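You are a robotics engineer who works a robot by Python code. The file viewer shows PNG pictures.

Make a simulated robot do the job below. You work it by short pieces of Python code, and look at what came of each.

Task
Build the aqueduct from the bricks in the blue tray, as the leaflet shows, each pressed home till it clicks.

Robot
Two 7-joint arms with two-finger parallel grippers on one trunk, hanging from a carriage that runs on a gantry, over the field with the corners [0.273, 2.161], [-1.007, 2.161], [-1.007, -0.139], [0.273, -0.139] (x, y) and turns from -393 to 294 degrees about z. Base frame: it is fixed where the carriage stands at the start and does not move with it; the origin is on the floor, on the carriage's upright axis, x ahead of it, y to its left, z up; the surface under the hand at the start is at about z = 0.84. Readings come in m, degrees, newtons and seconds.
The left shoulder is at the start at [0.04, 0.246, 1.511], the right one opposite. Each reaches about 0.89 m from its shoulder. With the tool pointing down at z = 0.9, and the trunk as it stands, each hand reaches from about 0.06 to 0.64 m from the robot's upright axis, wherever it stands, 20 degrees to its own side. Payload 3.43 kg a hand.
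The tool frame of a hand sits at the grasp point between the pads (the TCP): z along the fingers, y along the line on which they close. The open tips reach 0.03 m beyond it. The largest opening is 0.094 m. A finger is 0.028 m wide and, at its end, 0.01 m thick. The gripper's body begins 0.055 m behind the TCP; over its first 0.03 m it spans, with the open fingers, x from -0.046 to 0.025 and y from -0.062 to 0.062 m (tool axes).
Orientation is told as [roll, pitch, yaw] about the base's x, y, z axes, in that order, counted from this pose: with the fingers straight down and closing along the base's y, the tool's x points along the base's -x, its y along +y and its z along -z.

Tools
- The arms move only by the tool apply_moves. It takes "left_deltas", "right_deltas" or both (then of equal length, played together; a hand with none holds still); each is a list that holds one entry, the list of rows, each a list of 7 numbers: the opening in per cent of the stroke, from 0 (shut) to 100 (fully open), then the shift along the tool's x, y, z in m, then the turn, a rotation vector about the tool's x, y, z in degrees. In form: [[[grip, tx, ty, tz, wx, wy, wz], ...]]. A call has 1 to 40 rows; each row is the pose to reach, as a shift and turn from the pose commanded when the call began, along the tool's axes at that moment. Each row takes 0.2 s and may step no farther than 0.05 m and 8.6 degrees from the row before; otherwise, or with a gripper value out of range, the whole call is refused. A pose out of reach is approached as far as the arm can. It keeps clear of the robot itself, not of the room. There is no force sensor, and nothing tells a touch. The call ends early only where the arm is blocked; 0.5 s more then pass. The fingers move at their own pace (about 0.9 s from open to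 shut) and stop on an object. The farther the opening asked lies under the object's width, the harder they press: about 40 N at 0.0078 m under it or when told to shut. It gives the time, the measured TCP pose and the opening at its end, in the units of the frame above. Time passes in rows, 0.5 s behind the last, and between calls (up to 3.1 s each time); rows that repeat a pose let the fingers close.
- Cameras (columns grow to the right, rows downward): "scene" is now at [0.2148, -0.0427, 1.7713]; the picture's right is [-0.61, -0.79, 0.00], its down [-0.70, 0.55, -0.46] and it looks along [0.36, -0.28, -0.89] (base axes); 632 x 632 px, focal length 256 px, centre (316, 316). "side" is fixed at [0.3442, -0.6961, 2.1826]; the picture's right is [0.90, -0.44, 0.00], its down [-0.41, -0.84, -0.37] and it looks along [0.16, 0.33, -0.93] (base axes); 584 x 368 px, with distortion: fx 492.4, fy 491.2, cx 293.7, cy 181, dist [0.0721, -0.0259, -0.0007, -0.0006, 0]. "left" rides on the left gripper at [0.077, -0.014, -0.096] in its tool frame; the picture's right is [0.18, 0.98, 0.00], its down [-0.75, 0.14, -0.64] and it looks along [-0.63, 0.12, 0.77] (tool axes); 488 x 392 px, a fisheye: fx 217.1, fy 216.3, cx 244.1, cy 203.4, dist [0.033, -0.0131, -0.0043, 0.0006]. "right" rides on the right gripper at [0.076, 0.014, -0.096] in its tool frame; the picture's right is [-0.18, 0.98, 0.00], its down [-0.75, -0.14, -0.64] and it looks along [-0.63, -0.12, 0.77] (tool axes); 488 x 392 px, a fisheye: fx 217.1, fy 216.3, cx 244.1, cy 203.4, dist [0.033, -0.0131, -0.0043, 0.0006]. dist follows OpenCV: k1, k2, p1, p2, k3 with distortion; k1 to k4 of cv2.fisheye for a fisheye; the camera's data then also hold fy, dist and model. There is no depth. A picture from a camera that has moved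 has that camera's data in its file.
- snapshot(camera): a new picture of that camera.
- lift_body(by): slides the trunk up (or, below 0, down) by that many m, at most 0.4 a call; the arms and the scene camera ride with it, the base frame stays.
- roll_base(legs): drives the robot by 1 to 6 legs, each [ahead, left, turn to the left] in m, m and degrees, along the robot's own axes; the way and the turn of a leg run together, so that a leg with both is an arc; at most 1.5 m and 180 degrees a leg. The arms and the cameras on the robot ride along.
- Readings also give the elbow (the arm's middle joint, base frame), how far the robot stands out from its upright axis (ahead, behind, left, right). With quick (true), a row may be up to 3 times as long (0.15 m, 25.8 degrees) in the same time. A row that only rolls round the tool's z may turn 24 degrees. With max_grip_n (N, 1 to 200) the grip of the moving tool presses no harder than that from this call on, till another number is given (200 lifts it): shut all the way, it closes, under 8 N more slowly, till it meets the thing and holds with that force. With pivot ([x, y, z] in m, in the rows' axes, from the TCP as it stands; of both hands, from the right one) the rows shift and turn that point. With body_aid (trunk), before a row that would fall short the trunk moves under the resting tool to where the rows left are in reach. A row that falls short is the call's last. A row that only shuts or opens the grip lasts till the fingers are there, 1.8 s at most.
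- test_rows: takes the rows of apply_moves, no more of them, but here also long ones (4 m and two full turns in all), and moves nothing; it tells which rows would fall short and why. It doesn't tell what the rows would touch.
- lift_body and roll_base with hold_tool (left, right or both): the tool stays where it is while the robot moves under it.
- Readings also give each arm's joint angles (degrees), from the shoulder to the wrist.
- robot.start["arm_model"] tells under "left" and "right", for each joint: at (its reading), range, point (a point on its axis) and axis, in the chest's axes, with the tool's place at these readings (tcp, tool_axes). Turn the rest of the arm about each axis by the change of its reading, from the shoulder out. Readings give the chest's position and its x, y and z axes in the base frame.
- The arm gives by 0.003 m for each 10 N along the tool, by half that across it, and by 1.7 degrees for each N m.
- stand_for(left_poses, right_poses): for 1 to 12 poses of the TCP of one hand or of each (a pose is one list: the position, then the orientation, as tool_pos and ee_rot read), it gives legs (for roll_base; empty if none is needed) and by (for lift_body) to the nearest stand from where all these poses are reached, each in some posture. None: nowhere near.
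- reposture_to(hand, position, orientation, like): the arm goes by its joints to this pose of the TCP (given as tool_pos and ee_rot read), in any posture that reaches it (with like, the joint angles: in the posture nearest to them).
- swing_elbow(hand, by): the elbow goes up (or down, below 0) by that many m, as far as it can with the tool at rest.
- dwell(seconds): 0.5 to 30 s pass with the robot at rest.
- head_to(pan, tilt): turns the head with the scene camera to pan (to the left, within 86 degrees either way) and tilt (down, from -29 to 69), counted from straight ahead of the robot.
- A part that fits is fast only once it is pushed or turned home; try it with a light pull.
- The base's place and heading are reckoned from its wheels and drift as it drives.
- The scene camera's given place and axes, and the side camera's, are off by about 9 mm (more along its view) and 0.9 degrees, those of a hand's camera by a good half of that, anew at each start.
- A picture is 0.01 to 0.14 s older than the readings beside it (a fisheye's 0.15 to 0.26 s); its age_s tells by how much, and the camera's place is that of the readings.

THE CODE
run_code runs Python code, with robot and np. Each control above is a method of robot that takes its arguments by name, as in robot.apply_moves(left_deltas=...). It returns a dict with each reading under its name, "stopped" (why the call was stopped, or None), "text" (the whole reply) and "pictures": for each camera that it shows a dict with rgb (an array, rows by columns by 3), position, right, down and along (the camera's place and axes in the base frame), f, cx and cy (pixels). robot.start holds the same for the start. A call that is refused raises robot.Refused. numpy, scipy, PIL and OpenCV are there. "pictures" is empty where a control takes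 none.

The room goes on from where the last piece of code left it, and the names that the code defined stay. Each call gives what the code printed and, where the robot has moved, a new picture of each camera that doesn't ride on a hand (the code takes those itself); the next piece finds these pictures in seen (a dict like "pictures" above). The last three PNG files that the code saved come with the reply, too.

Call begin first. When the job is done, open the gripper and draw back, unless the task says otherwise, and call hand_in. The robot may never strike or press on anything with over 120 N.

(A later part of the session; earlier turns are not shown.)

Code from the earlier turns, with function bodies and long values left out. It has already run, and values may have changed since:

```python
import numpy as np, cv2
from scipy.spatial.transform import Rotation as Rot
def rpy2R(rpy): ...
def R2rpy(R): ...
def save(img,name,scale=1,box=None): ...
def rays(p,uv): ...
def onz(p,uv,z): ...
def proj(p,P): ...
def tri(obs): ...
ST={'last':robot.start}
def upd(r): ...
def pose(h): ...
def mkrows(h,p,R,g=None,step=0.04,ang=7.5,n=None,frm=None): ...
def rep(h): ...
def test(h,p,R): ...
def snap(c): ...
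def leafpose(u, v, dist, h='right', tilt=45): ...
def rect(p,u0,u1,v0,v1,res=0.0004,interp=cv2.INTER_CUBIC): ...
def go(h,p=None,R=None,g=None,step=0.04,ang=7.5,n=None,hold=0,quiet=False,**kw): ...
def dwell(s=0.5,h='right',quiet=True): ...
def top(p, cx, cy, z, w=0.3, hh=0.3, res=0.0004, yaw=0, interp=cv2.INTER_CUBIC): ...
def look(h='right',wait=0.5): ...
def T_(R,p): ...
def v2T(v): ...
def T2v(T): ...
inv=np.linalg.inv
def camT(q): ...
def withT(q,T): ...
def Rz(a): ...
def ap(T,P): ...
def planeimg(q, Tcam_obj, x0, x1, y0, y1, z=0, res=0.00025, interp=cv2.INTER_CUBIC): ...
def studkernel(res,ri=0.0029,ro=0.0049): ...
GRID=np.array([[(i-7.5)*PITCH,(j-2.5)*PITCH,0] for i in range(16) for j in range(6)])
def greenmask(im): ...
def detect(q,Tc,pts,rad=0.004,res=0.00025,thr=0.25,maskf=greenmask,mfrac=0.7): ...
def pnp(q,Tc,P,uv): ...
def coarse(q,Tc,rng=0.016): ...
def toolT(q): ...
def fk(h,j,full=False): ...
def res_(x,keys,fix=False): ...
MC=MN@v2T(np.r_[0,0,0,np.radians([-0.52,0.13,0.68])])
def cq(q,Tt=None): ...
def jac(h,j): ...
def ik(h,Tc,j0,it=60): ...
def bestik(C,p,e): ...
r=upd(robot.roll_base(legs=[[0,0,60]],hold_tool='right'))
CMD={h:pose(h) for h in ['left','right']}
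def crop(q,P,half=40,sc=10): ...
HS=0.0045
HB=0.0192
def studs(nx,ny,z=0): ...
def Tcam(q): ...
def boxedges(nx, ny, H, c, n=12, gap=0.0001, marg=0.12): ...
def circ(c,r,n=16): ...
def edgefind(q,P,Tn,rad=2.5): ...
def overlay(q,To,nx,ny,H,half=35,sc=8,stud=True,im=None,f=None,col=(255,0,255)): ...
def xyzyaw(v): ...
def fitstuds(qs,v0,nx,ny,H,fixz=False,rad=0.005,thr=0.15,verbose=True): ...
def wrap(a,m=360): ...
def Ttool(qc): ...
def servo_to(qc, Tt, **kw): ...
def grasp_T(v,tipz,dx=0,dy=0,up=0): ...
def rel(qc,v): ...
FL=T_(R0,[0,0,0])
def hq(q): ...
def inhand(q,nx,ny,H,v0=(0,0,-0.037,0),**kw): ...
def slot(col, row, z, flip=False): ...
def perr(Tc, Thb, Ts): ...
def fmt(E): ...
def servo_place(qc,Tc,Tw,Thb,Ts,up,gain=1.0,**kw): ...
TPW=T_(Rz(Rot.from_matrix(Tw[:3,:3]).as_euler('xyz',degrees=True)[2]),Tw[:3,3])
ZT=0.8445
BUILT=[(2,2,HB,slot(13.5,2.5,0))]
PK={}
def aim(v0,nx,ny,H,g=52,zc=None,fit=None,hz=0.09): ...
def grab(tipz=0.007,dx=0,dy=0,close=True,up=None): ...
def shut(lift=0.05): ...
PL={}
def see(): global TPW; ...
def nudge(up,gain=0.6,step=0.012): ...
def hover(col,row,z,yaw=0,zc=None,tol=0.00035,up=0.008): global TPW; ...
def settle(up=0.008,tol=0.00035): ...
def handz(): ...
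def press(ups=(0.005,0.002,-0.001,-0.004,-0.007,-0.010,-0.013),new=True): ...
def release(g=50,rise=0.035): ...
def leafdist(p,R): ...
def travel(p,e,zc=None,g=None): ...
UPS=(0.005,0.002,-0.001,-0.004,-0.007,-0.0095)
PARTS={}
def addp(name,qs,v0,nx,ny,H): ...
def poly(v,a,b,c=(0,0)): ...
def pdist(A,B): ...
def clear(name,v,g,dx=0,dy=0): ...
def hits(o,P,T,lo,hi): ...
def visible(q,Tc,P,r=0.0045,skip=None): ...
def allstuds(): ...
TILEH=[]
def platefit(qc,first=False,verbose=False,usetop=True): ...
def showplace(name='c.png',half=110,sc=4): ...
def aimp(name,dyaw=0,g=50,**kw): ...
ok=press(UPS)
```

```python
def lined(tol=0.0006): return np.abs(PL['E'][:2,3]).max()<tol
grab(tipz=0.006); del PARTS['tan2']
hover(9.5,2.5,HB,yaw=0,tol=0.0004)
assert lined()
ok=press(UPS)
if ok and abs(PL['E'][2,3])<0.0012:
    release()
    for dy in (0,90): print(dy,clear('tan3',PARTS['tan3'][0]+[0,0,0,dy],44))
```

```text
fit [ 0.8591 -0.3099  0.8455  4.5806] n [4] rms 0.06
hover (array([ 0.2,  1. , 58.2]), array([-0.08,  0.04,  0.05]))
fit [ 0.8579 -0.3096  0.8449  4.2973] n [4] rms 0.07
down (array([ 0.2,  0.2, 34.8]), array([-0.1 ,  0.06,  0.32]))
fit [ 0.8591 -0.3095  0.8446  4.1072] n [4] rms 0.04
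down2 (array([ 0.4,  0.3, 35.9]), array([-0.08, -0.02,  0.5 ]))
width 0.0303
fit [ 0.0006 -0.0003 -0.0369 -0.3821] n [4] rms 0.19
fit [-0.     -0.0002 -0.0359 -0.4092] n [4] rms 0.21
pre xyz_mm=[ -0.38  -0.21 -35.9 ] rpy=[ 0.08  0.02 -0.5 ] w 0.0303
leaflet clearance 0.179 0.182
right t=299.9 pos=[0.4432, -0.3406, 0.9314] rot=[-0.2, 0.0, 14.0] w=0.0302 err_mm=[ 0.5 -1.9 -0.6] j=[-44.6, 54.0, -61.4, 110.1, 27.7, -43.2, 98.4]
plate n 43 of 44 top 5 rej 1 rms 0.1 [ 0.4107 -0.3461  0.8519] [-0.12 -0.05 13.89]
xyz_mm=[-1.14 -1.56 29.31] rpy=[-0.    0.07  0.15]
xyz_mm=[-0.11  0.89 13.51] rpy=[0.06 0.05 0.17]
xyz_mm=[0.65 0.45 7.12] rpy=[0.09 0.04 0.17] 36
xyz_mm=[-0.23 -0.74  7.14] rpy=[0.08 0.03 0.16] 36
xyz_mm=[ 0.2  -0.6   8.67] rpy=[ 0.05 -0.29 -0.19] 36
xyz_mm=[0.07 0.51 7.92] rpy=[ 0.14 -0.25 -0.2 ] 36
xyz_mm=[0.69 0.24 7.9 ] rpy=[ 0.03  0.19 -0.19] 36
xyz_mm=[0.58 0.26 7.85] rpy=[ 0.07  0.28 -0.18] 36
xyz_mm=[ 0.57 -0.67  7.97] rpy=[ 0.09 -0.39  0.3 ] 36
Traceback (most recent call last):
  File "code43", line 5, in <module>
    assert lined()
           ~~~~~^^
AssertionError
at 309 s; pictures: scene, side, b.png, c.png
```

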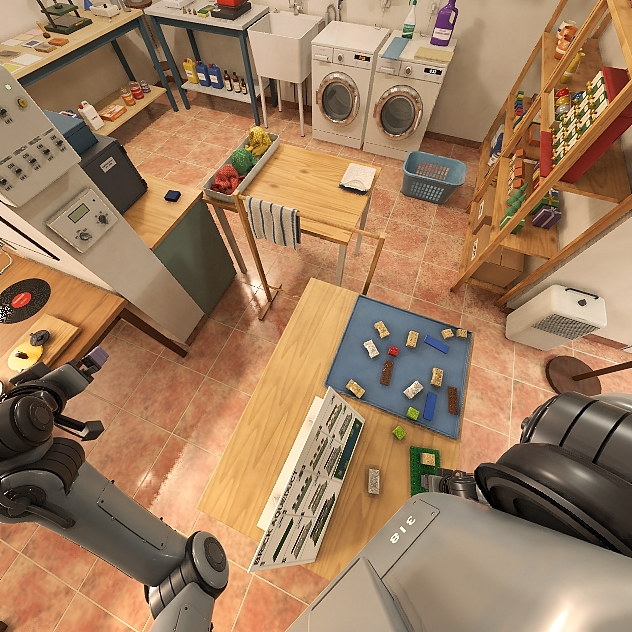

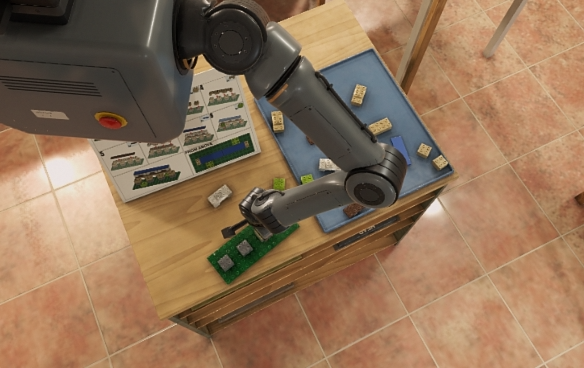

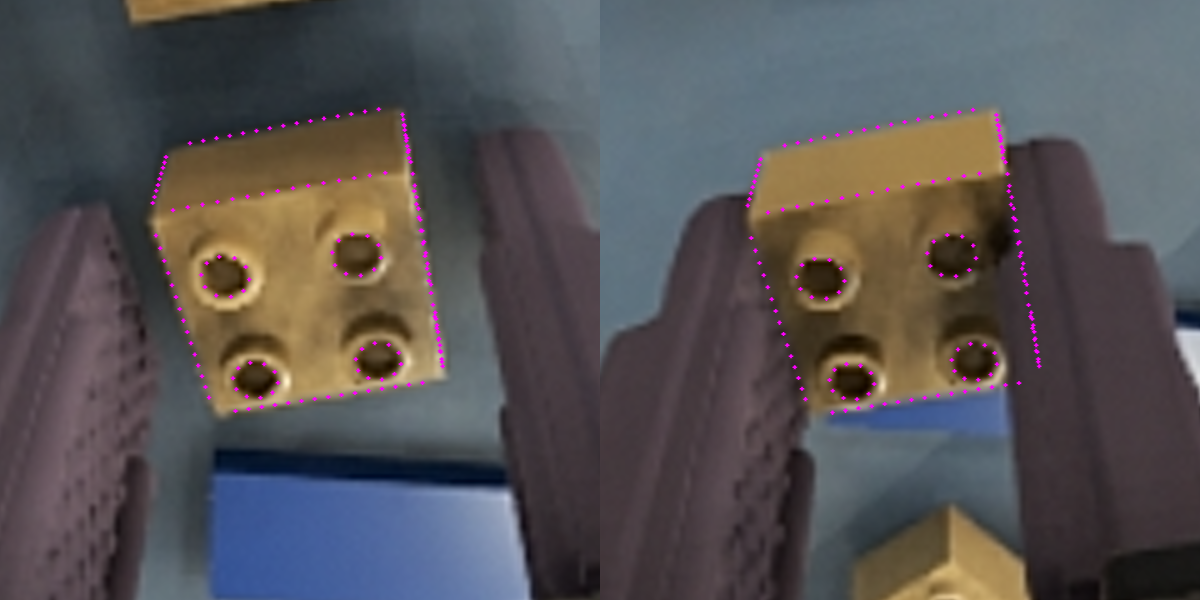

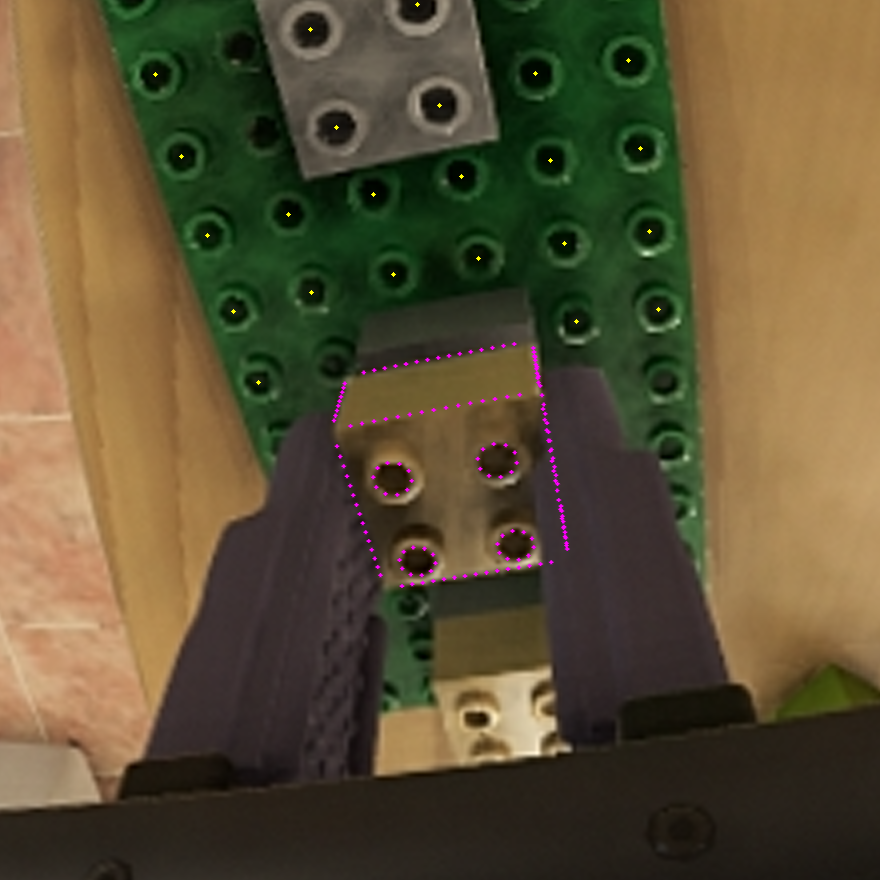

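```python
def nudge(up,gain=0.6,step=0.012,rgain=None,hop=0.008):
    qc=PL['qc']; Te=Ttool(qc); Tt=PL['Tw']@PL['Ts']@T_(np.eye(3),[0,0,up])@inv(PK['Thb'])@FL
    rv=Rot.from_matrix(Tt[:3,:3]@Te[:3,:3].T).as_rotvec()
    pb=ap(Te@FL@PK['Thb'],[0,0,0]); pt=ap(Tt@FL@PK['Thb'],[0,0,0]); d=pt-pb; d[:2]*=gain
    dR=Rot.from_rotvec(rv*(gain if rgain is None else rgain)).as_matrix()
    p0,Rc=qc['cmd']; p=p0+pb+d+dR@(Te[:3,3]-pb)-Te[:3,3]; R=dR@Rc
    r1=mkrows('right',p+[0,0,hop],R,step=step); r2=mkrows('right',p,R,step=0.004,frm=(p+[0,0,hop],R))
    r=upd(robot.apply_moves(right_deltas=[r1+[r1[-1]]+r2])); CMD['right']=(p,R); assert not r['stopped'] and 'short' not in r['text'],r['text']
def settle(up=0.008,tol=0.00035):
    for i in range(9):
        a=np.abs(Rot.from_matrix(PL['E'][:3,:3]).as_euler('xyz',degrees=True)) if 'E' in PL else np.ones(3)
        nudge(up,0.7,rgain=0.5 if a.max()>0.22 else 0); E=see(); print(fmt(E),len(PL['qc']['det']))
        a=np.abs(Rot.from_matrix(E[:3,:3]).as_euler('xyz',degrees=True))
        if np.abs(E[:2,3]).max()<tol and a.max()<(0.45 if PK['nx']==2 else 0.3): break
    showplace()
settle()
assert lined()
ok=press(UPS)
if ok and abs(PL['E'][2,3])<0.0012:
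    release()
    for dy in (0,90): print(dy,clear('tan3',PARTS['tan3'][0]+[0,0,0,dy],44))
```

```text
xyz_mm=[-0.6  -0.12  6.55] rpy=[ 0.05 -0.3   0.32] 36
xyz_mm=[-0.08 -0.06  8.95] rpy=[ 0.06  0.18 -0.2 ] 36
cmd   5.0 F~  -2N xyz_mm=[ 0.69 -0.02  4.53] rpy=[ 0.08  0.15 -0.16] hand [  0.54  -0.32 -36.91  -0.06]
cmd   2.0 F~   8N xyz_mm=[ 0.67 -0.1   4.5 ] rpy=[-0.17  0.21 -0.14] hand [  0.41  -0.3  -36.72  -0.18]
cmd  -1.0 F~  18N xyz_mm=[ 0.68 -0.1   4.42] rpy=[-0.14  0.28 -0.17] hand [  0.45  -0.32 -36.78  -0.15]
NOT ENTERING
at 316 s; pictures: scene, side, c.png
```

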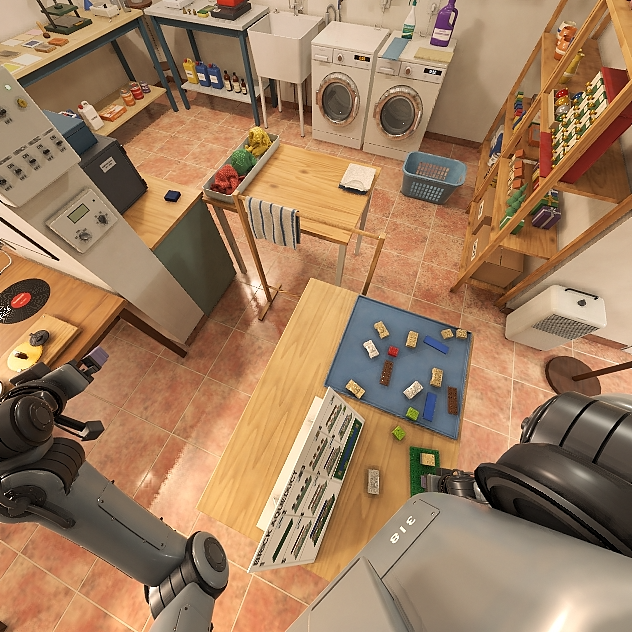

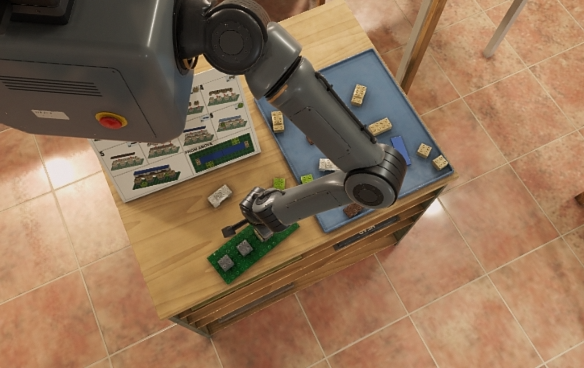

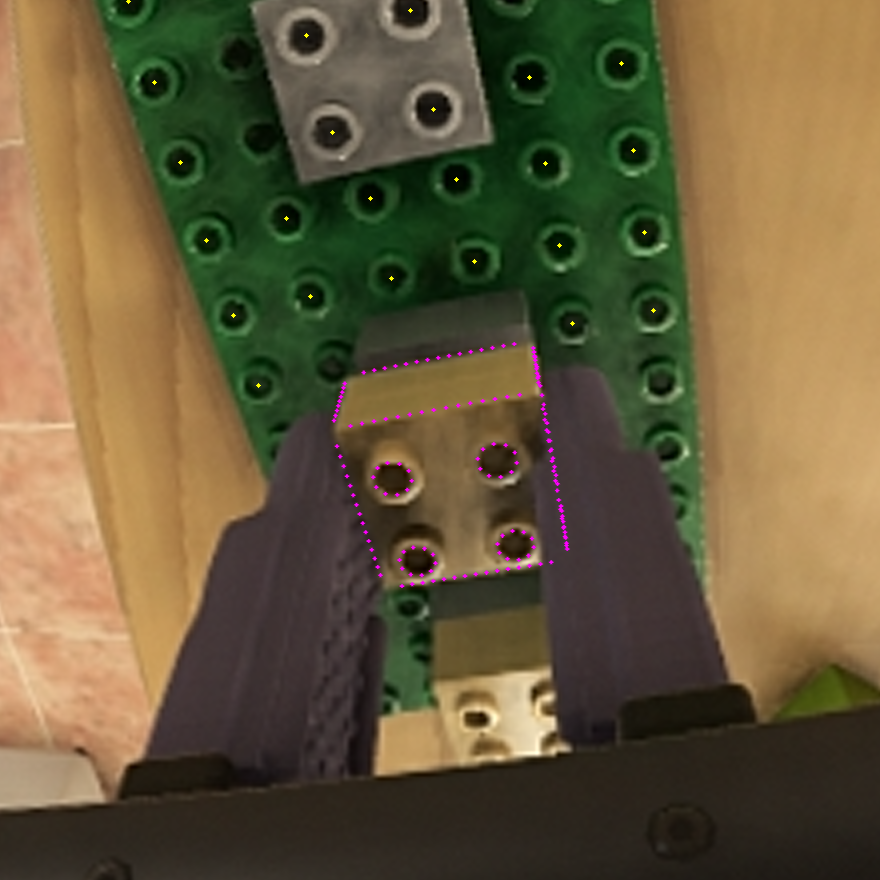

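```python
def slide(gain=0.8,dz=0):
    E=PL['E']; d=(PL['Tw']@PL['Ts'])[:3,:3]@np.r_[-E[:2,3]*gain,0]; d[2]=0
    PL['p0']=PL['p0']+d; go('right',CMD['right'][0]+d+[0,0,dz],quiet=True); return see()
def line(up):
    E=PL['E']; print(f"cmd {up*1000:5.1f} F~{(E[2,3]-up)/0.0003:4.0f}N",fmt(E))
def enter(new=True,zin=0.0040):
    # light touch, slide into line until the part sinks onto the studs
    if new: PL['p0']=CMD['right'][0].copy(); PL['z0']=PL['E'][2,3]
    for up in (0.0058,0.0035,0.002):
        go('right',PL['p0']+[0,0,up-PL['z0']],step=0.002,quiet=True); E=see(); line(up)
        for i in range(4):
            if np.abs(E[:2,3]).max()<(0.00045 if up>0.005 else 0.0003) or (E[2,3]<zin and up<0.005): break
            E=slide(0.6 if up>0.005 else 0.9); line(up)
    return E[2,3]<zin+0.0002
ok=enter(False); print(ok)
if ok:
    ok=press(UPS[2:],new=False)
    if ok and abs(PL['E'][2,3])<0.0012:
        release()
        for dy in (0,90): print(dy,clear('tan3',PARTS['tan3'][0]+[0,0,0,dy],44))
```

```text
cmd   5.8 F~   2N xyz_mm=[-0.22 -0.47  6.26] rpy=[-0.13  0.18 -0.17]
cmd   5.8 F~   1N xyz_mm=[-0.36  0.59  6.14] rpy=[-0.14  0.24 -0.2 ]
cmd   5.8 F~   2N xyz_mm=[0.65 0.68 6.26] rpy=[-0.11  0.15 -0.17]
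cmd   5.8 F~   1N xyz_mm=[ 0.78 -0.39  6.13] rpy=[-0.13  0.21 -0.17]
cmd   5.8 F~   1N xyz_mm=[-0.27 -0.47  6.21] rpy=[-0.13  0.18 -0.17]
cmd   3.5 F~   2N xyz_mm=[ 0.3  -0.62  4.22] rpy=[-0.09  0.22 -0.16]
cmd   3.5 F~   0N xyz_mm=[-0.17 -0.15  3.54] rpy=[-0.26  0.22 -0.05]
cmd   2.0 F~   4N xyz_mm=[-0.2  -0.17  3.25] rpy=[-0.16  0.06 -0.07]
True
cmd  -1.0 F~   8N xyz_mm=[-0.18 -0.17  1.3 ] rpy=[-0.21  0.04 -0.04] hand [  0.41  -0.3  -36.73  -0.17]
cmd  -4.0 F~  14N xyz_mm=[-0.2  -0.16  0.19] rpy=[-0.09  0.07 -0.05] hand [  0.45  -0.3  -36.77  -0.14]
cmd  -7.0 F~  24N xyz_mm=[-0.2  -0.17  0.15] rpy=[-0.05  0.11 -0.05] hand [  0.43  -0.3  -36.76  -0.15]
cmd  -9.5 F~  32N xyz_mm=[-0.21 -0.17  0.16] rpy=[-0.05  0.1  -0.05] hand [  0.47  -0.3  -36.79  -0.1 ]
plate n 46 of 52 top 6 rej 2 rms 0.13 [ 0.4109 -0.3464  0.8505] [-0.27 -0.08 13.74]
fit [-0.0006  0.0001  0.0012 -0.1218] n [4] rms 0.05
fit [-0.     -0.0001  0.     -0.1139] n [4] rms 0.1
0 {'rim-1': np.float64(2.2), 'tan4': 2.5}
90 {'rim-1': np.float64(-2.0)}
at 333 s; pictures: scene, side, d.png
```

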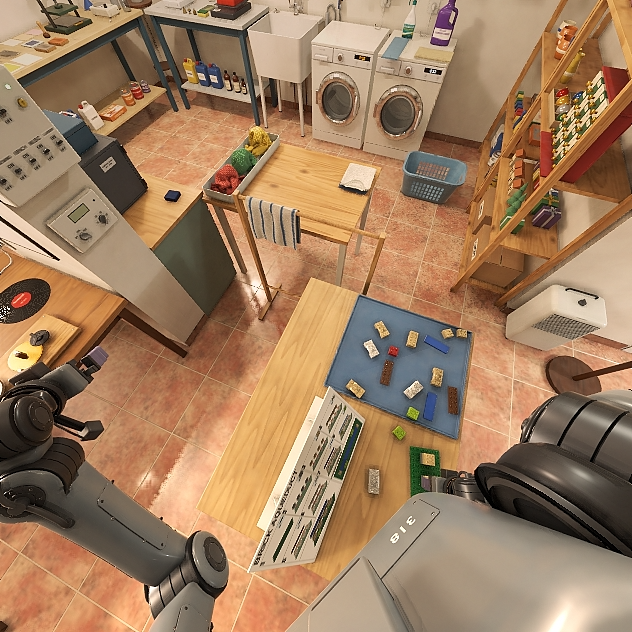

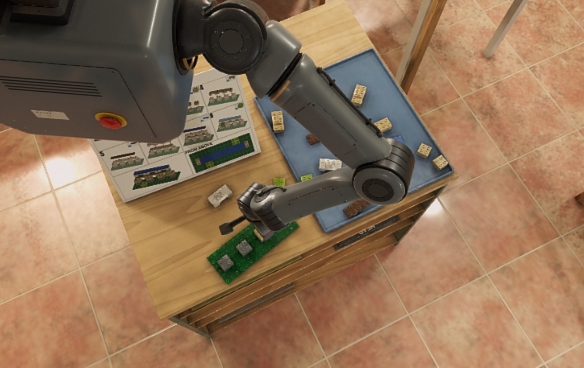

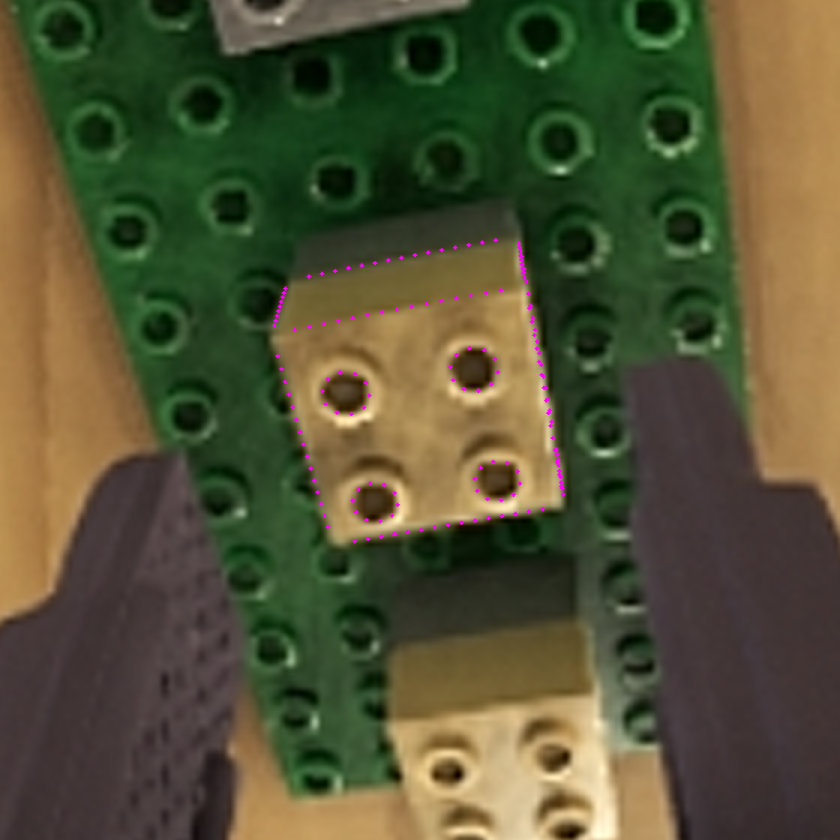

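```python
def enter(new=True,zin=0.0040):
    if new: PL['p0']=CMD['right'][0].copy(); PL['z0']=PL['E'][2,3]
    for up in (0.0035,0.002):
        go('right',PL['p0']+[0,0,up-PL['z0']],step=0.002,quiet=True); E=see(); line(up)
        for i in range(4):
            if np.abs(E[:2,3]).max()<0.00025 or E[2,3]<zin: break
            E=slide(0.9); line(up)
    return E[2,3]<zin+0.0002
travel([1.0,-0.335,0.95],[0,-15,20],g=100)
q1=cq(look())
addp('tan3',[q1],[0.983,-0.3165,ZT,34.7],2,2,HB); addp('tan4',[q1],[0.992,-0.368,ZT,10],2,2,HB)
save(top(q1,0.985,-0.35,0.853,0.14,0.14,0.0002),'a.png'); save(q1['rgb'],'b.png',2)
```

```text
leaflet clearance 0.184 0.417
right t=337.0 pos=[0.9997, -0.3332, 0.9486] rot=[0.3, -15.2, 19.9] w=0.094 err_mm=[-0.3  1.8 -1.4] j=[-15.7, 73.4, -39.7, 58.5, -18.5, 5.7, 109.8]
tan3 fit [ 0.9808 -0.3181  0.8459 34.7314] n [4] rms 0.02
tan4 fit [  0.9675  -0.3638   0.8807 -32.3423] n [2] rms 0.0
at 337 s; pictures: scene, side, a.png, b.png
```

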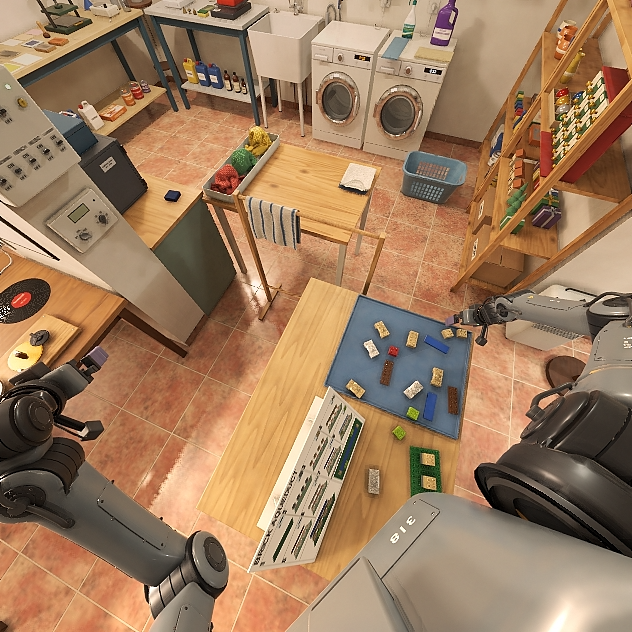

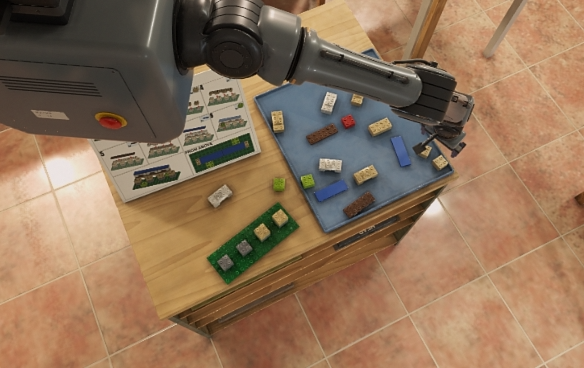

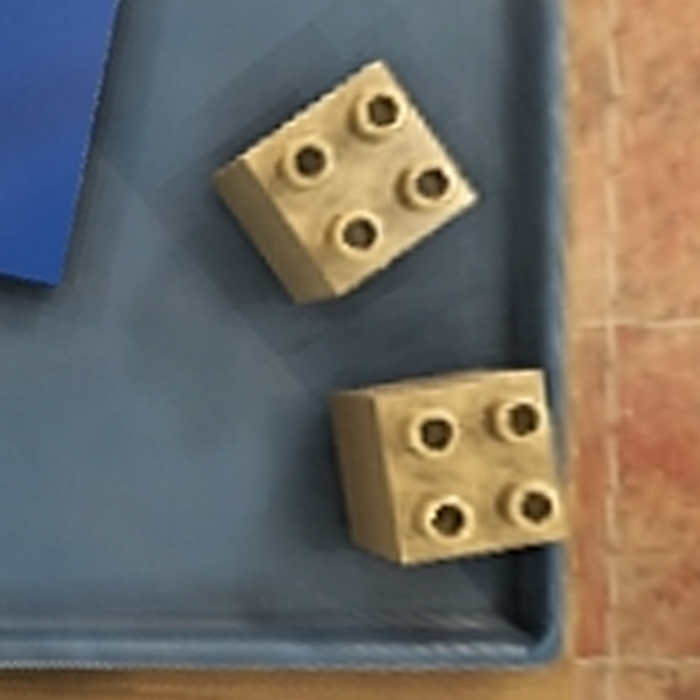

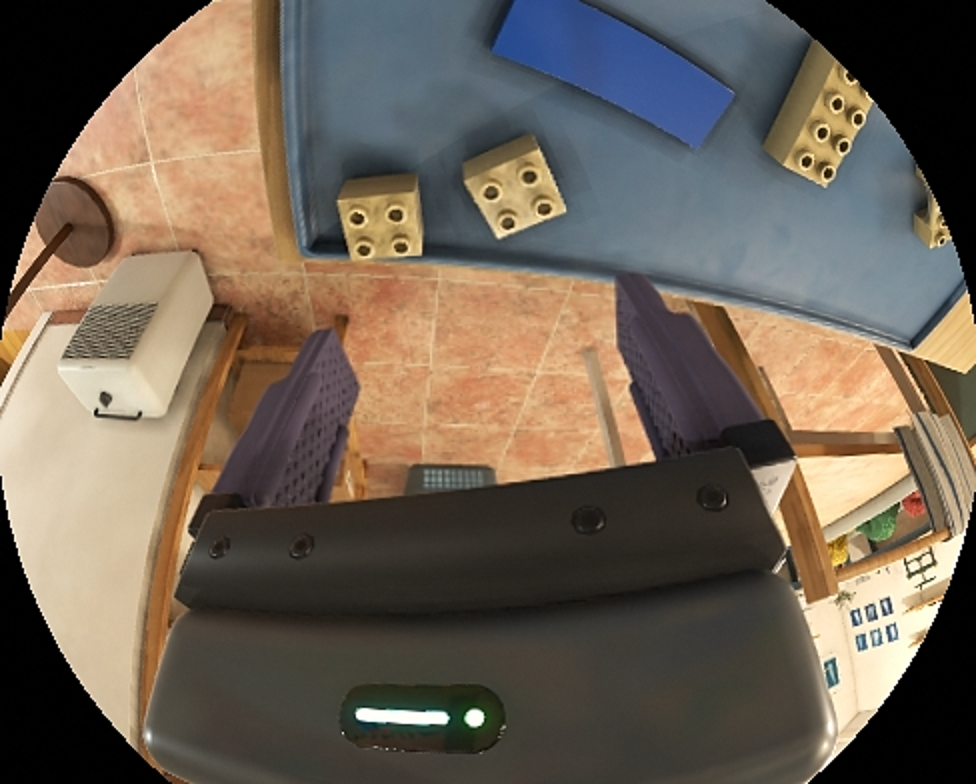

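```python
addp('tan4',[q1],[1.002,-0.372,ZT,8.5],2,2,HB)
def clear(name,v,g,dx=0,dy=0):
    w=g/100*0.0944; out={}
    for s in(-1,1):
        F=poly(v,0.014,0.005,(dx,dy+s*(w/2+0.005)))
        if v[0]>0.6: out[f'rim{s}']=float(min(F[:,0].min()-0.606,F[:,1].min()+0.4065,1.0215-F[:,0].max()))
        for k,(u,nx,ny,H) in PARTS.items():
            if k!=name: out[k]=min(out.get(k,1),pdist(F,poly(u,nx*0.008,ny*0.008)))
    return {k:round(x*1000,1) for k,x in out.items() if x<0.012}
for n,dy in [('tan3',0),('tan3',90),('tan4',0)]:
    v=PARTS[n][0]+[0,0,0,dy]
    for dx in(0,-0.004): print(n,dy,dx,clear(n,v,42,dx))
    print(test('right',[v[0],v[1],0.879],[0,0,v[3]]))
```

```text
tan4 fit [ 1.0019 -0.372   0.8453  8.7345] n [4] rms 0.04
tan3 0 0 {'tan4': 7.5}
tan3 0 -0.004 {'tan4': 5.8}
every row is in reach
tan3 90 0 {'rim-1': 8.2}
tan3 90 -0.004 {'rim-1': 6.0}
every row is in reach
tan4 0 0 {'rim-1': 1.2, 'tan3': 7.4, 'rim1': 8.8}
tan4 0 -0.004 {'rim-1': 2.3, 'tan3': 5.6}
right hand would fall short: row 3 (row 3: the arm is stretched; short by 0.016 m and 4.0 degrees; the last pose is in reach with the trunk moved by -0.15 m; with body_aid the robot looks for a place from which the rows are in reach)
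at 337 s; pictures: scene, side
```

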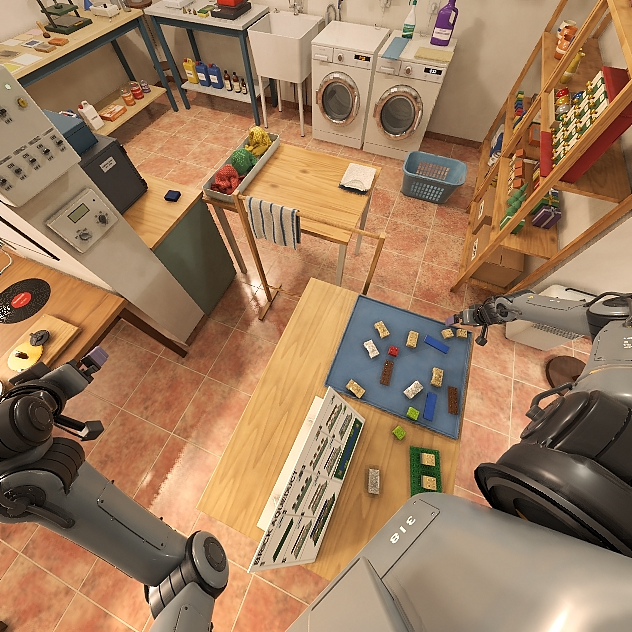

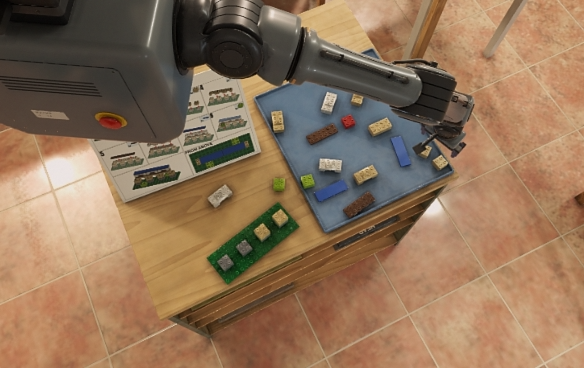

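```python
def settle(up=0.008,tol=0.0006):
    for i in range(6):
        E=PL['E']; a=np.abs(Rot.from_matrix(E[:3,:3]).as_euler('xyz',degrees=True))
        nudge(up,0.6,rgain=0.5 if a.max()>0.22 else 0); E=see(); print(fmt(E),len(PL['qc']['det']))
        a=np.abs(Rot.from_matrix(E[:3,:3]).as_euler('xyz',degrees=True))
        if np.abs(E[:2,3]).max()<tol and a.max()<(0.5 if PK['nx']==2 else 0.3): break
    showplace()
def put(ups=None):
    ok=enter()
    if not ok: print('did not enter'); return False
    ok=press(ups or UPS[2:],new=False)
    if ok and abs(PL['E'][2,3])<0.0012: release(); return True
    return False
aimp('tan3',0,43)
grab(tipz=0.006); del PARTS['tan3']
hover(5.5,2.5,HB,yaw=180,tol=0.0006)
put()
```

```text
leaflet clearance 0.433 0.427
right t=339.7 pos=[0.9793, -0.3181, 0.9337] rot=[0.2, 0.0, 34.7] w=0.0401 err_mm=[-1.5  0.  -0.8] j=[6.5, 66.2, -49.5, 42.5, -43.5, 10.7, 84.2]
fit [ 0.9826 -0.3169  0.8445 34.8048] n [4] rms 0.08
fit [ 0.982  -0.3171  0.8458 34.8158] n [4] rms 0.05
clear {'rim-1': 10.1, 'tan4': 8.1}
fit [ 0.9821 -0.3174  0.8451 35.1935] n [4] rms 0.09
hover (array([ 1.3,  1.4, 57.4]), array([-0.02, -0.05, -0.14]))
fit [ 0.9827 -0.3169  0.845  35.1785] n [4] rms 0.05
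down (array([-0.3, -0.9, 37.3]), array([-0.05, -0.13, -0.11]))
fit [ 0.9834 -0.3165  0.8449 35.1016] n [4] rms 0.06
down2 (array([ 0.3, -0.6, 36.9]), array([-0.11, -0.12, -0.06]))
width 0.0306
fit [-0.0008 -0.0001 -0.0364 -0.1272] n [4] rms 0.21
fit [-0.0005 -0.0002 -0.0369 -0.1072] n [4] rms 0.22
pre xyz_mm=[ -0.42   0.68 -36.89] rpy=[0.11 0.12 0.06] w 0.0306
leaflet clearance 0.192 0.202
right t=354.2 pos=[0.3795, -0.3554, 0.9328] rot=[0.0, 0.1, -166.2] w=0.0305 err_mm=[ 0.3 -1.3 -0.2] j=[-11.8, 48.2, -112.0, 105.0, 48.6, -51.7, -69.4]
plate n 37 of 37 top 5 rej 0 rms 0.14 [ 0.4098 -0.346   0.8514] [-0.09 -0.08 13.81]
xyz_mm=[-0.05  2.1  30.34] rpy=[-0.14 -0.04  0.  ]
xyz_mm=[-0.12 -0.15 11.39] rpy=[-0.15 -0.11 -0.03]
xyz_mm=[-0.04 -0.97  7.33] rpy=[-0.17 -0.12  0.01] 35
xyz_mm=[0.7  0.54 7.65] rpy=[-0.17 -0.14  0.  ] 34
xyz_mm=[ 0.27 -0.23  8.77] rpy=[-0.15 -0.08  0.02] 34
cmd   3.5 F~   0N xyz_mm=[ 0.45 -0.    3.57] rpy=[-0.17 -0.11 -0.02]
cmd   2.0 F~   5N xyz_mm=[0.45 0.05 3.4 ] rpy=[-0.17 -0.11  0.01]
cmd  -1.0 F~   9N xyz_mm=[0.44 0.01 1.58] rpy=[-0.22 -0.2   0.01] hand [ -0.9   -0.39 -37.1    0.11]
cmd  -4.0 F~  13N xyz_mm=[0.46 0.03 0.02] rpy=[-0.22 -0.11  0.02] hand [ -1.04  -0.39 -36.91  -0.05]
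cmd  -7.0 F~  23N xyz_mm=[0.47 0.05 0.04] rpy=[-0.22 -0.11  0.01] hand [ -1.13  -0.51 -36.89  -0.12]
cmd  -9.5 F~  32N xyz_mm=[0.47 0.06 0.02] rpy=[-0.23 -0.12  0.01] hand [ -1.13  -0.43 -36.88   0.07]
plate n 46 of 51 top 8 rej 1 rms 0.16 [ 0.41   -0.3451  0.8519] [-0.07 -0.12 13.72]
fit [-0.0006  0.0002  0.0012  0.1072] n [4] rms 0.06
fit [-0.      0.      0.      0.0892] n [4] rms 0.1
at 372 s; pictures: scene, side, b.png, c.png, d.png
```

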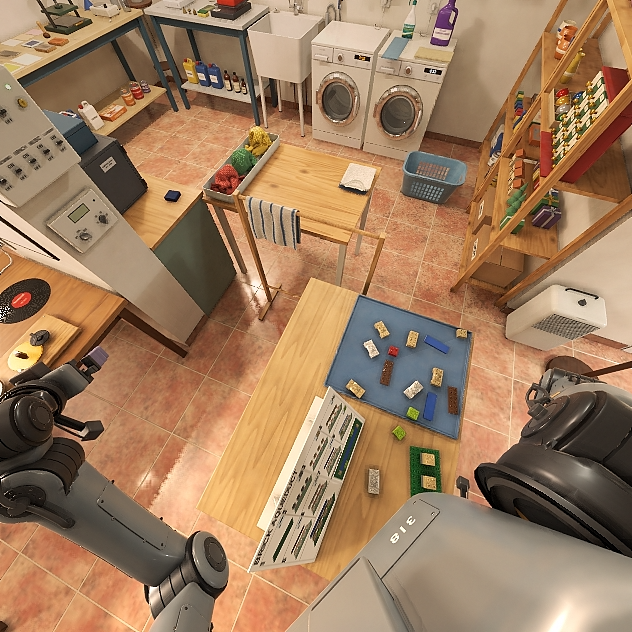

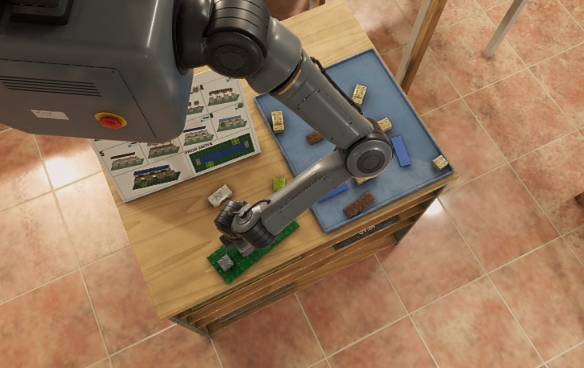

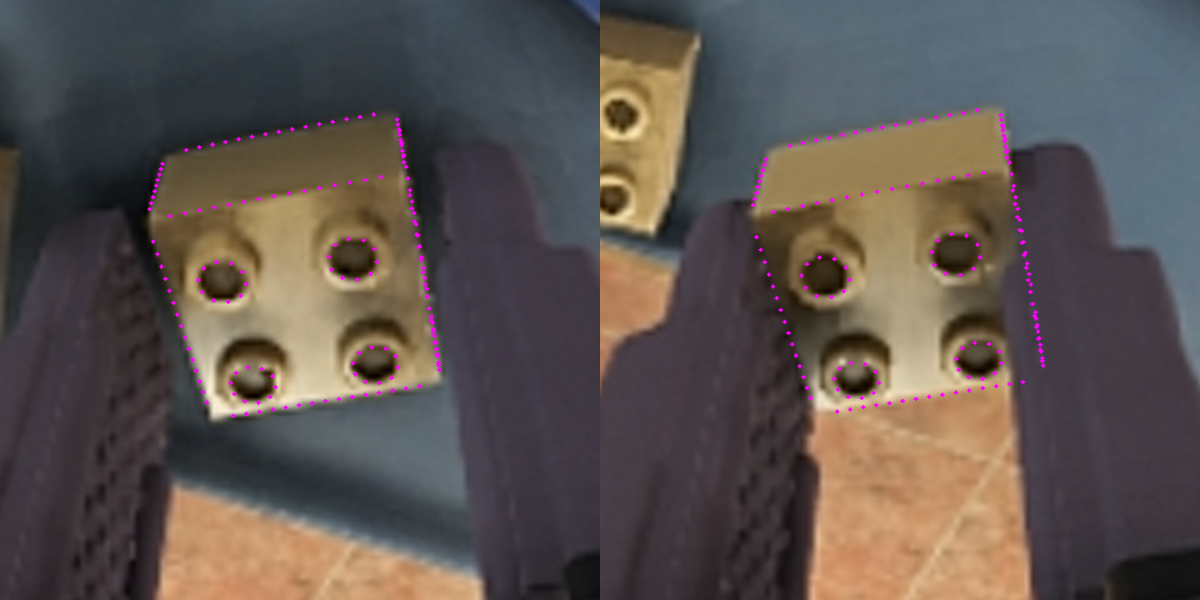

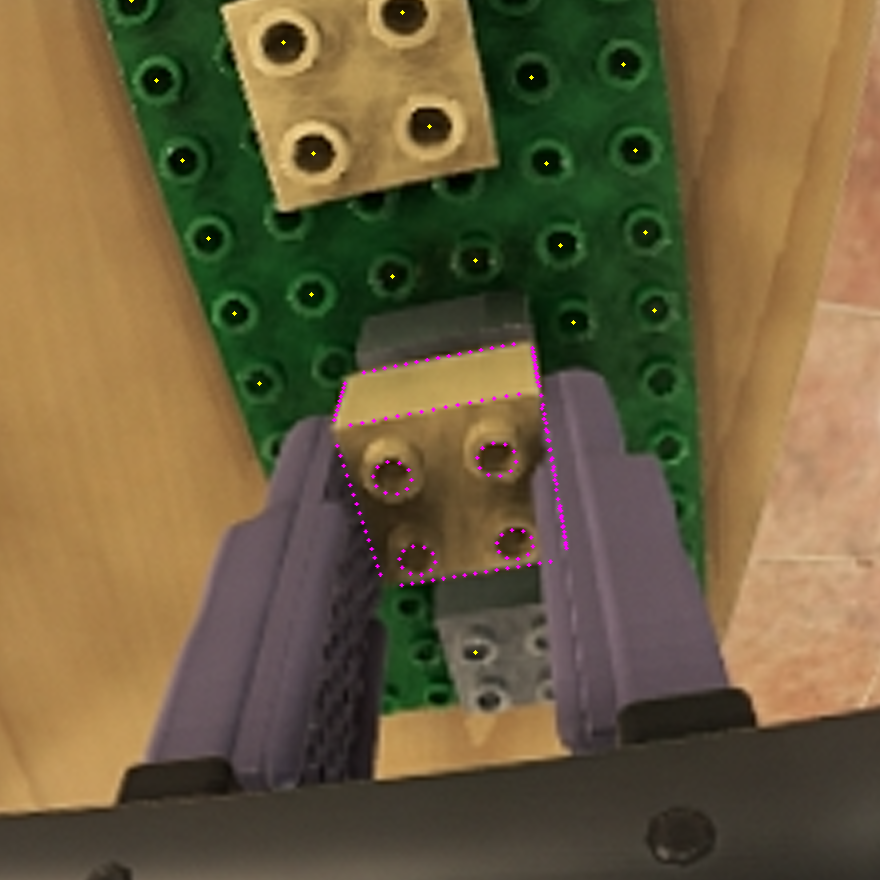

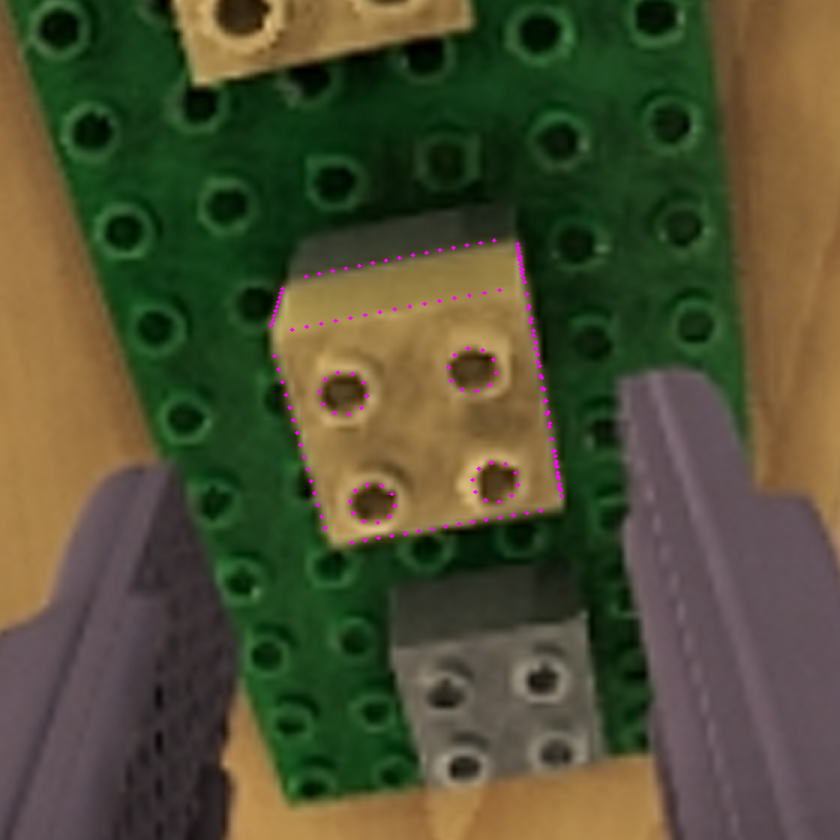

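```python
travel([0.9,-0.35,1.02],[0,0,8.7],g=42)
CMD['left']=pose('left'); p=CMD['left'][0]+[0.01,0.02,0.1]; e=[0,-65,60]
t=test('left',p,e); print(t)
if 'every' in t: go('left',p,e)
print(ST['last']['left_elbow'])
assert ST['last']['left_elbow'][2]>1.26
c0=CMD['right']; r=upd(robot.lift_body(by=-0.05)); print(r['stopped'],r['chest position'],r['left_elbow'])
CMD['right']=(c0[0]+[0,0,-0.05],c0[1]); CMD['left']=pose('left'); print(rep('right'))
print(test('right',[1.0,-0.372,0.879],[0,0,8.7]))
```

```text
leaflet clearance 0.229 0.386
right t=379.5 pos=[0.8992, -0.3506, 1.0195] rot=[0.1, 0.2, 8.7] w=0.0392 err_mm=[-0.8 -0.6 -0.5] j=[13.6, 94.3, -84.4, 86.5, -19.4, 7.7, 138.8]
every row is in reach
left t=380.5 pos=[0.3534, 0.5328, 1.4344] rot=[0.2, -65.0, 59.7] w=0.094 err_mm=[-1.1  1.6  0.6] j=[23.0, 2.5, 3.1, 118.8, -15.9, -76.3, 14.9]
[0.1327, 0.1745, 1.2521]
Traceback (most recent call last):
  File "code49", line 7, in <module>
    assert ST['last']['left_elbow'][2]>1.26
           ^^^^^^^^^^^^^^^^^^^^^^^^^^^^^^^^
AssertionError
at 380 s; pictures: scene, side
```

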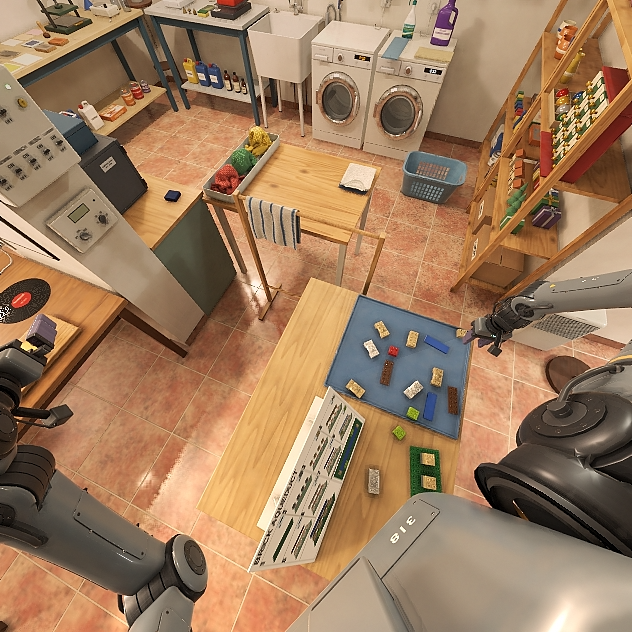

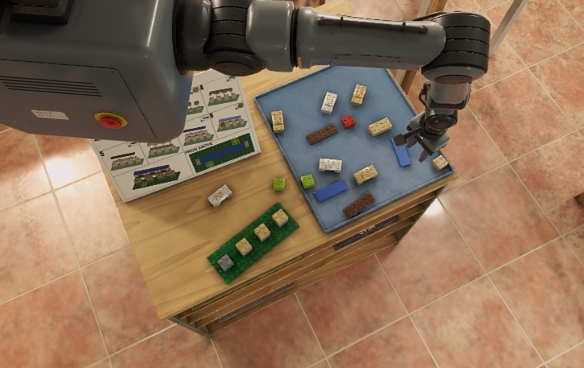

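```python
c0=CMD['right']; r=upd(robot.lift_body(by=-0.05)); print(r['stopped'],r['chest position'],r['left_elbow'])
CMD['right']=(c0[0]+[0,0,-0.05],c0[1]); CMD['left']=pose('left'); print(rep('right'))
t=test('right',[1.0,-0.372,0.879],[0,0,8.7]); print(t)
if 'every' in t: aimp('tan4',0,40)
```

```text
None [0.2586, -0.1303, 1.5031] [0.1303, 0.1756, 1.2053]
right t=381.7 pos=[0.9005, -0.3484, 0.9696] rot=[0.0, 0.1, 8.9] w=0.0392 err_mm=[ 0.5  1.6 -0.4] j=[18.4, 94.2, -88.6, 86.5, -19.9, 7.4, 138.2]
every row is in reach
leaflet clearance 0.368 0.442
right t=383.6 pos=[1.0023, -0.3736, 0.9353] rot=[0.0, 0.1, 8.9] w=0.0374 err_mm=[ 0.4 -1.6  0.8] j=[20.3, 77.9, -85.0, 49.7, -28.1, 25.2, 126.9]
fit [ 1.0038 -0.3712  0.8445  8.7167] n [4] rms 0.07
fit [ 1.0034 -0.3712  0.8455  8.7136] n [4] rms 0.04
clear {'rim-1': -0.6, 'rim1': 6.7}
at 384 s; pictures: scene, side, a.png
```

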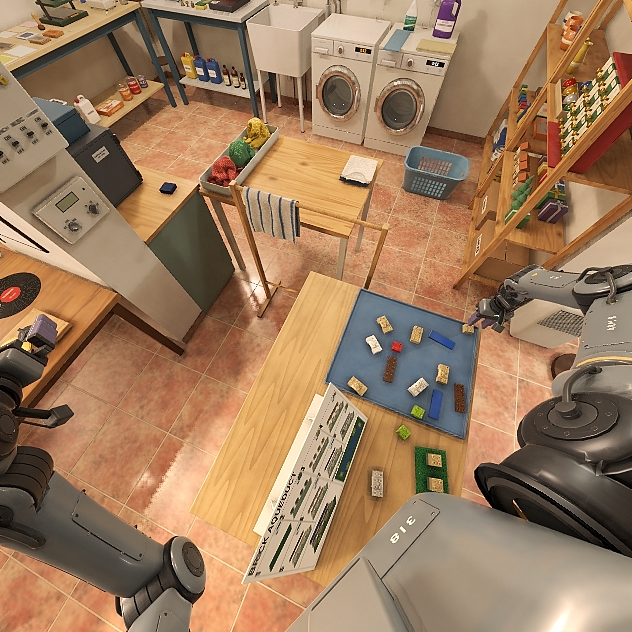

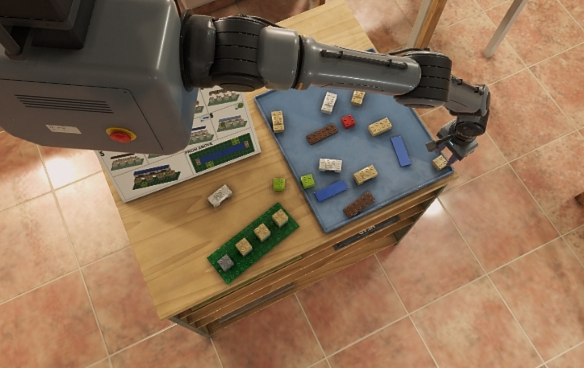

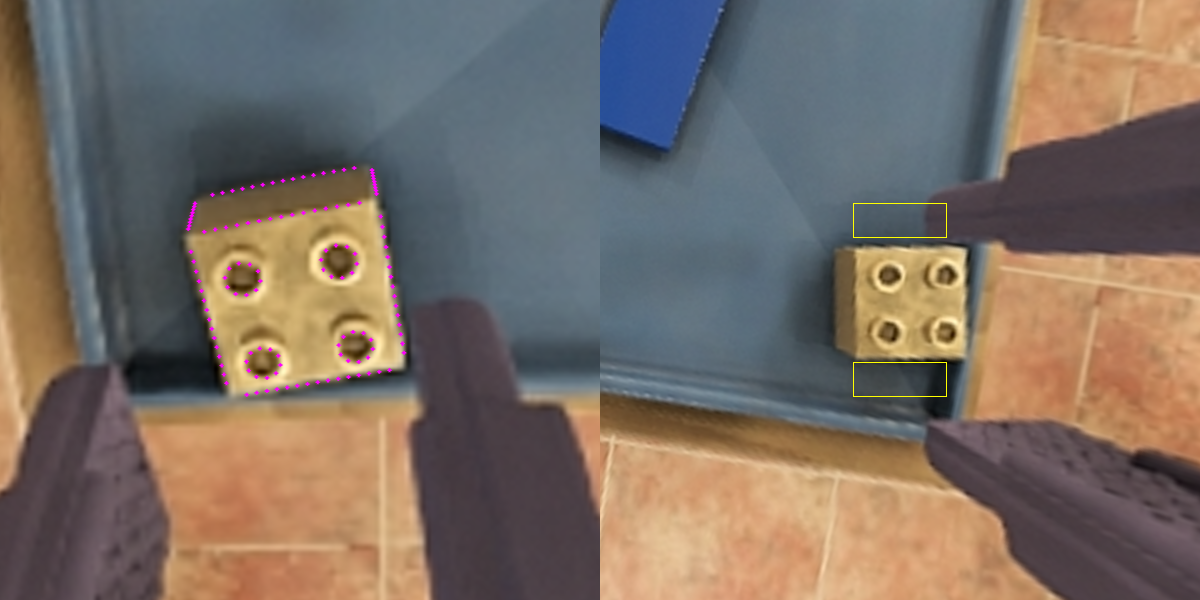

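```python
grab(tipz=0.008,dx=-0.002); del PARTS['tan4']
c0=CMD['right']; r=upd(robot.lift_body(by=0.05)); CMD['right']=(c0[0]+[0,0,0.05],c0[1]); print(rep('right'),r['chest position'])
hover(1.5,2.5,HB,yaw=180,tol=0.0006)
put()
```

```text
fit [ 1.0034 -0.3714  0.8448  8.8921] n [4] rms 0.04
hover (array([-1.8, -0.5, 59.6]), array([ 0.03,  0.  , -0.08]))
fit [ 1.0044 -0.3715  0.8441  8.8574] n [4] rms 0.15
down (array([-1.6,  1.9, 37.4]), array([ 0.05,  0.  , -0.07]))
fit [ 1.0041 -0.3704  0.8442  8.8583] n [4] rms 0.15
down2 (array([-2.3, -0.4, 37.7]), array([ 0.04, -0.02, -0.12]))
width 0.0305
fit [ 0.0024 -0.0003 -0.0379 -0.1784] n [4] rms 0.19
fit [ 0.0022 -0.0003 -0.0377 -0.1685] n [4] rms 0.19
pre xyz_mm=[  2.32   0.43 -37.66] rpy=[-0.04  0.02  0.12] w 0.0305
right t=392.2 pos=[1.0026, -0.3714, 0.9815] rot=[-0.1, -0.1, 8.8] w=0.0305 err_mm=[ 1.  -0.5  0.1] j=[20.2, 77.8, -84.6, 49.7, -28.3, 24.6, 126.9] [0.258, -0.1302, 1.5502]
leaflet clearance 0.22 0.22
right t=399.0 pos=[0.319, -0.3715, 0.9324] rot=[0.1, 0.1, -166.2] w=0.0305 err_mm=[ 0.1 -2.9 -1.4] j=[-12.2, 37.9, -119.9, 98.2, 57.9, -55.5, -70.3]
plate n 36 of 36 top 4 rej 0 rms 0.12 [ 0.4103 -0.346   0.8519] [ 0.   -0.31 13.74]
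xyz_mm=[ 0.52  2.27 29.07] rpy=[ 0.11 -0.28  0.06]
xyz_mm=[ 0.18 -0.39 12.74] rpy=[0.05 0.2  0.06]
xyz_mm=[-0.16 -0.28  7.75] rpy=[0.08 0.24 0.05] 33
cmd   3.5 F~   2N xyz_mm=[-0.22 -0.05  4.02] rpy=[0.07 0.2  0.06]
cmd   2.0 F~   7N xyz_mm=[-0.19 -0.01  4.  ] rpy=[0.09 0.11 0.04]
cmd  -1.0 F~  16N xyz_mm=[-0.16  0.    3.94] rpy=[ 0.11 -0.05 -0.01] hand [  1.03  -0.33 -36.51  -0.12]
NOT ENTERING
at 406 s; pictures: scene, side, b.png, c.png
```

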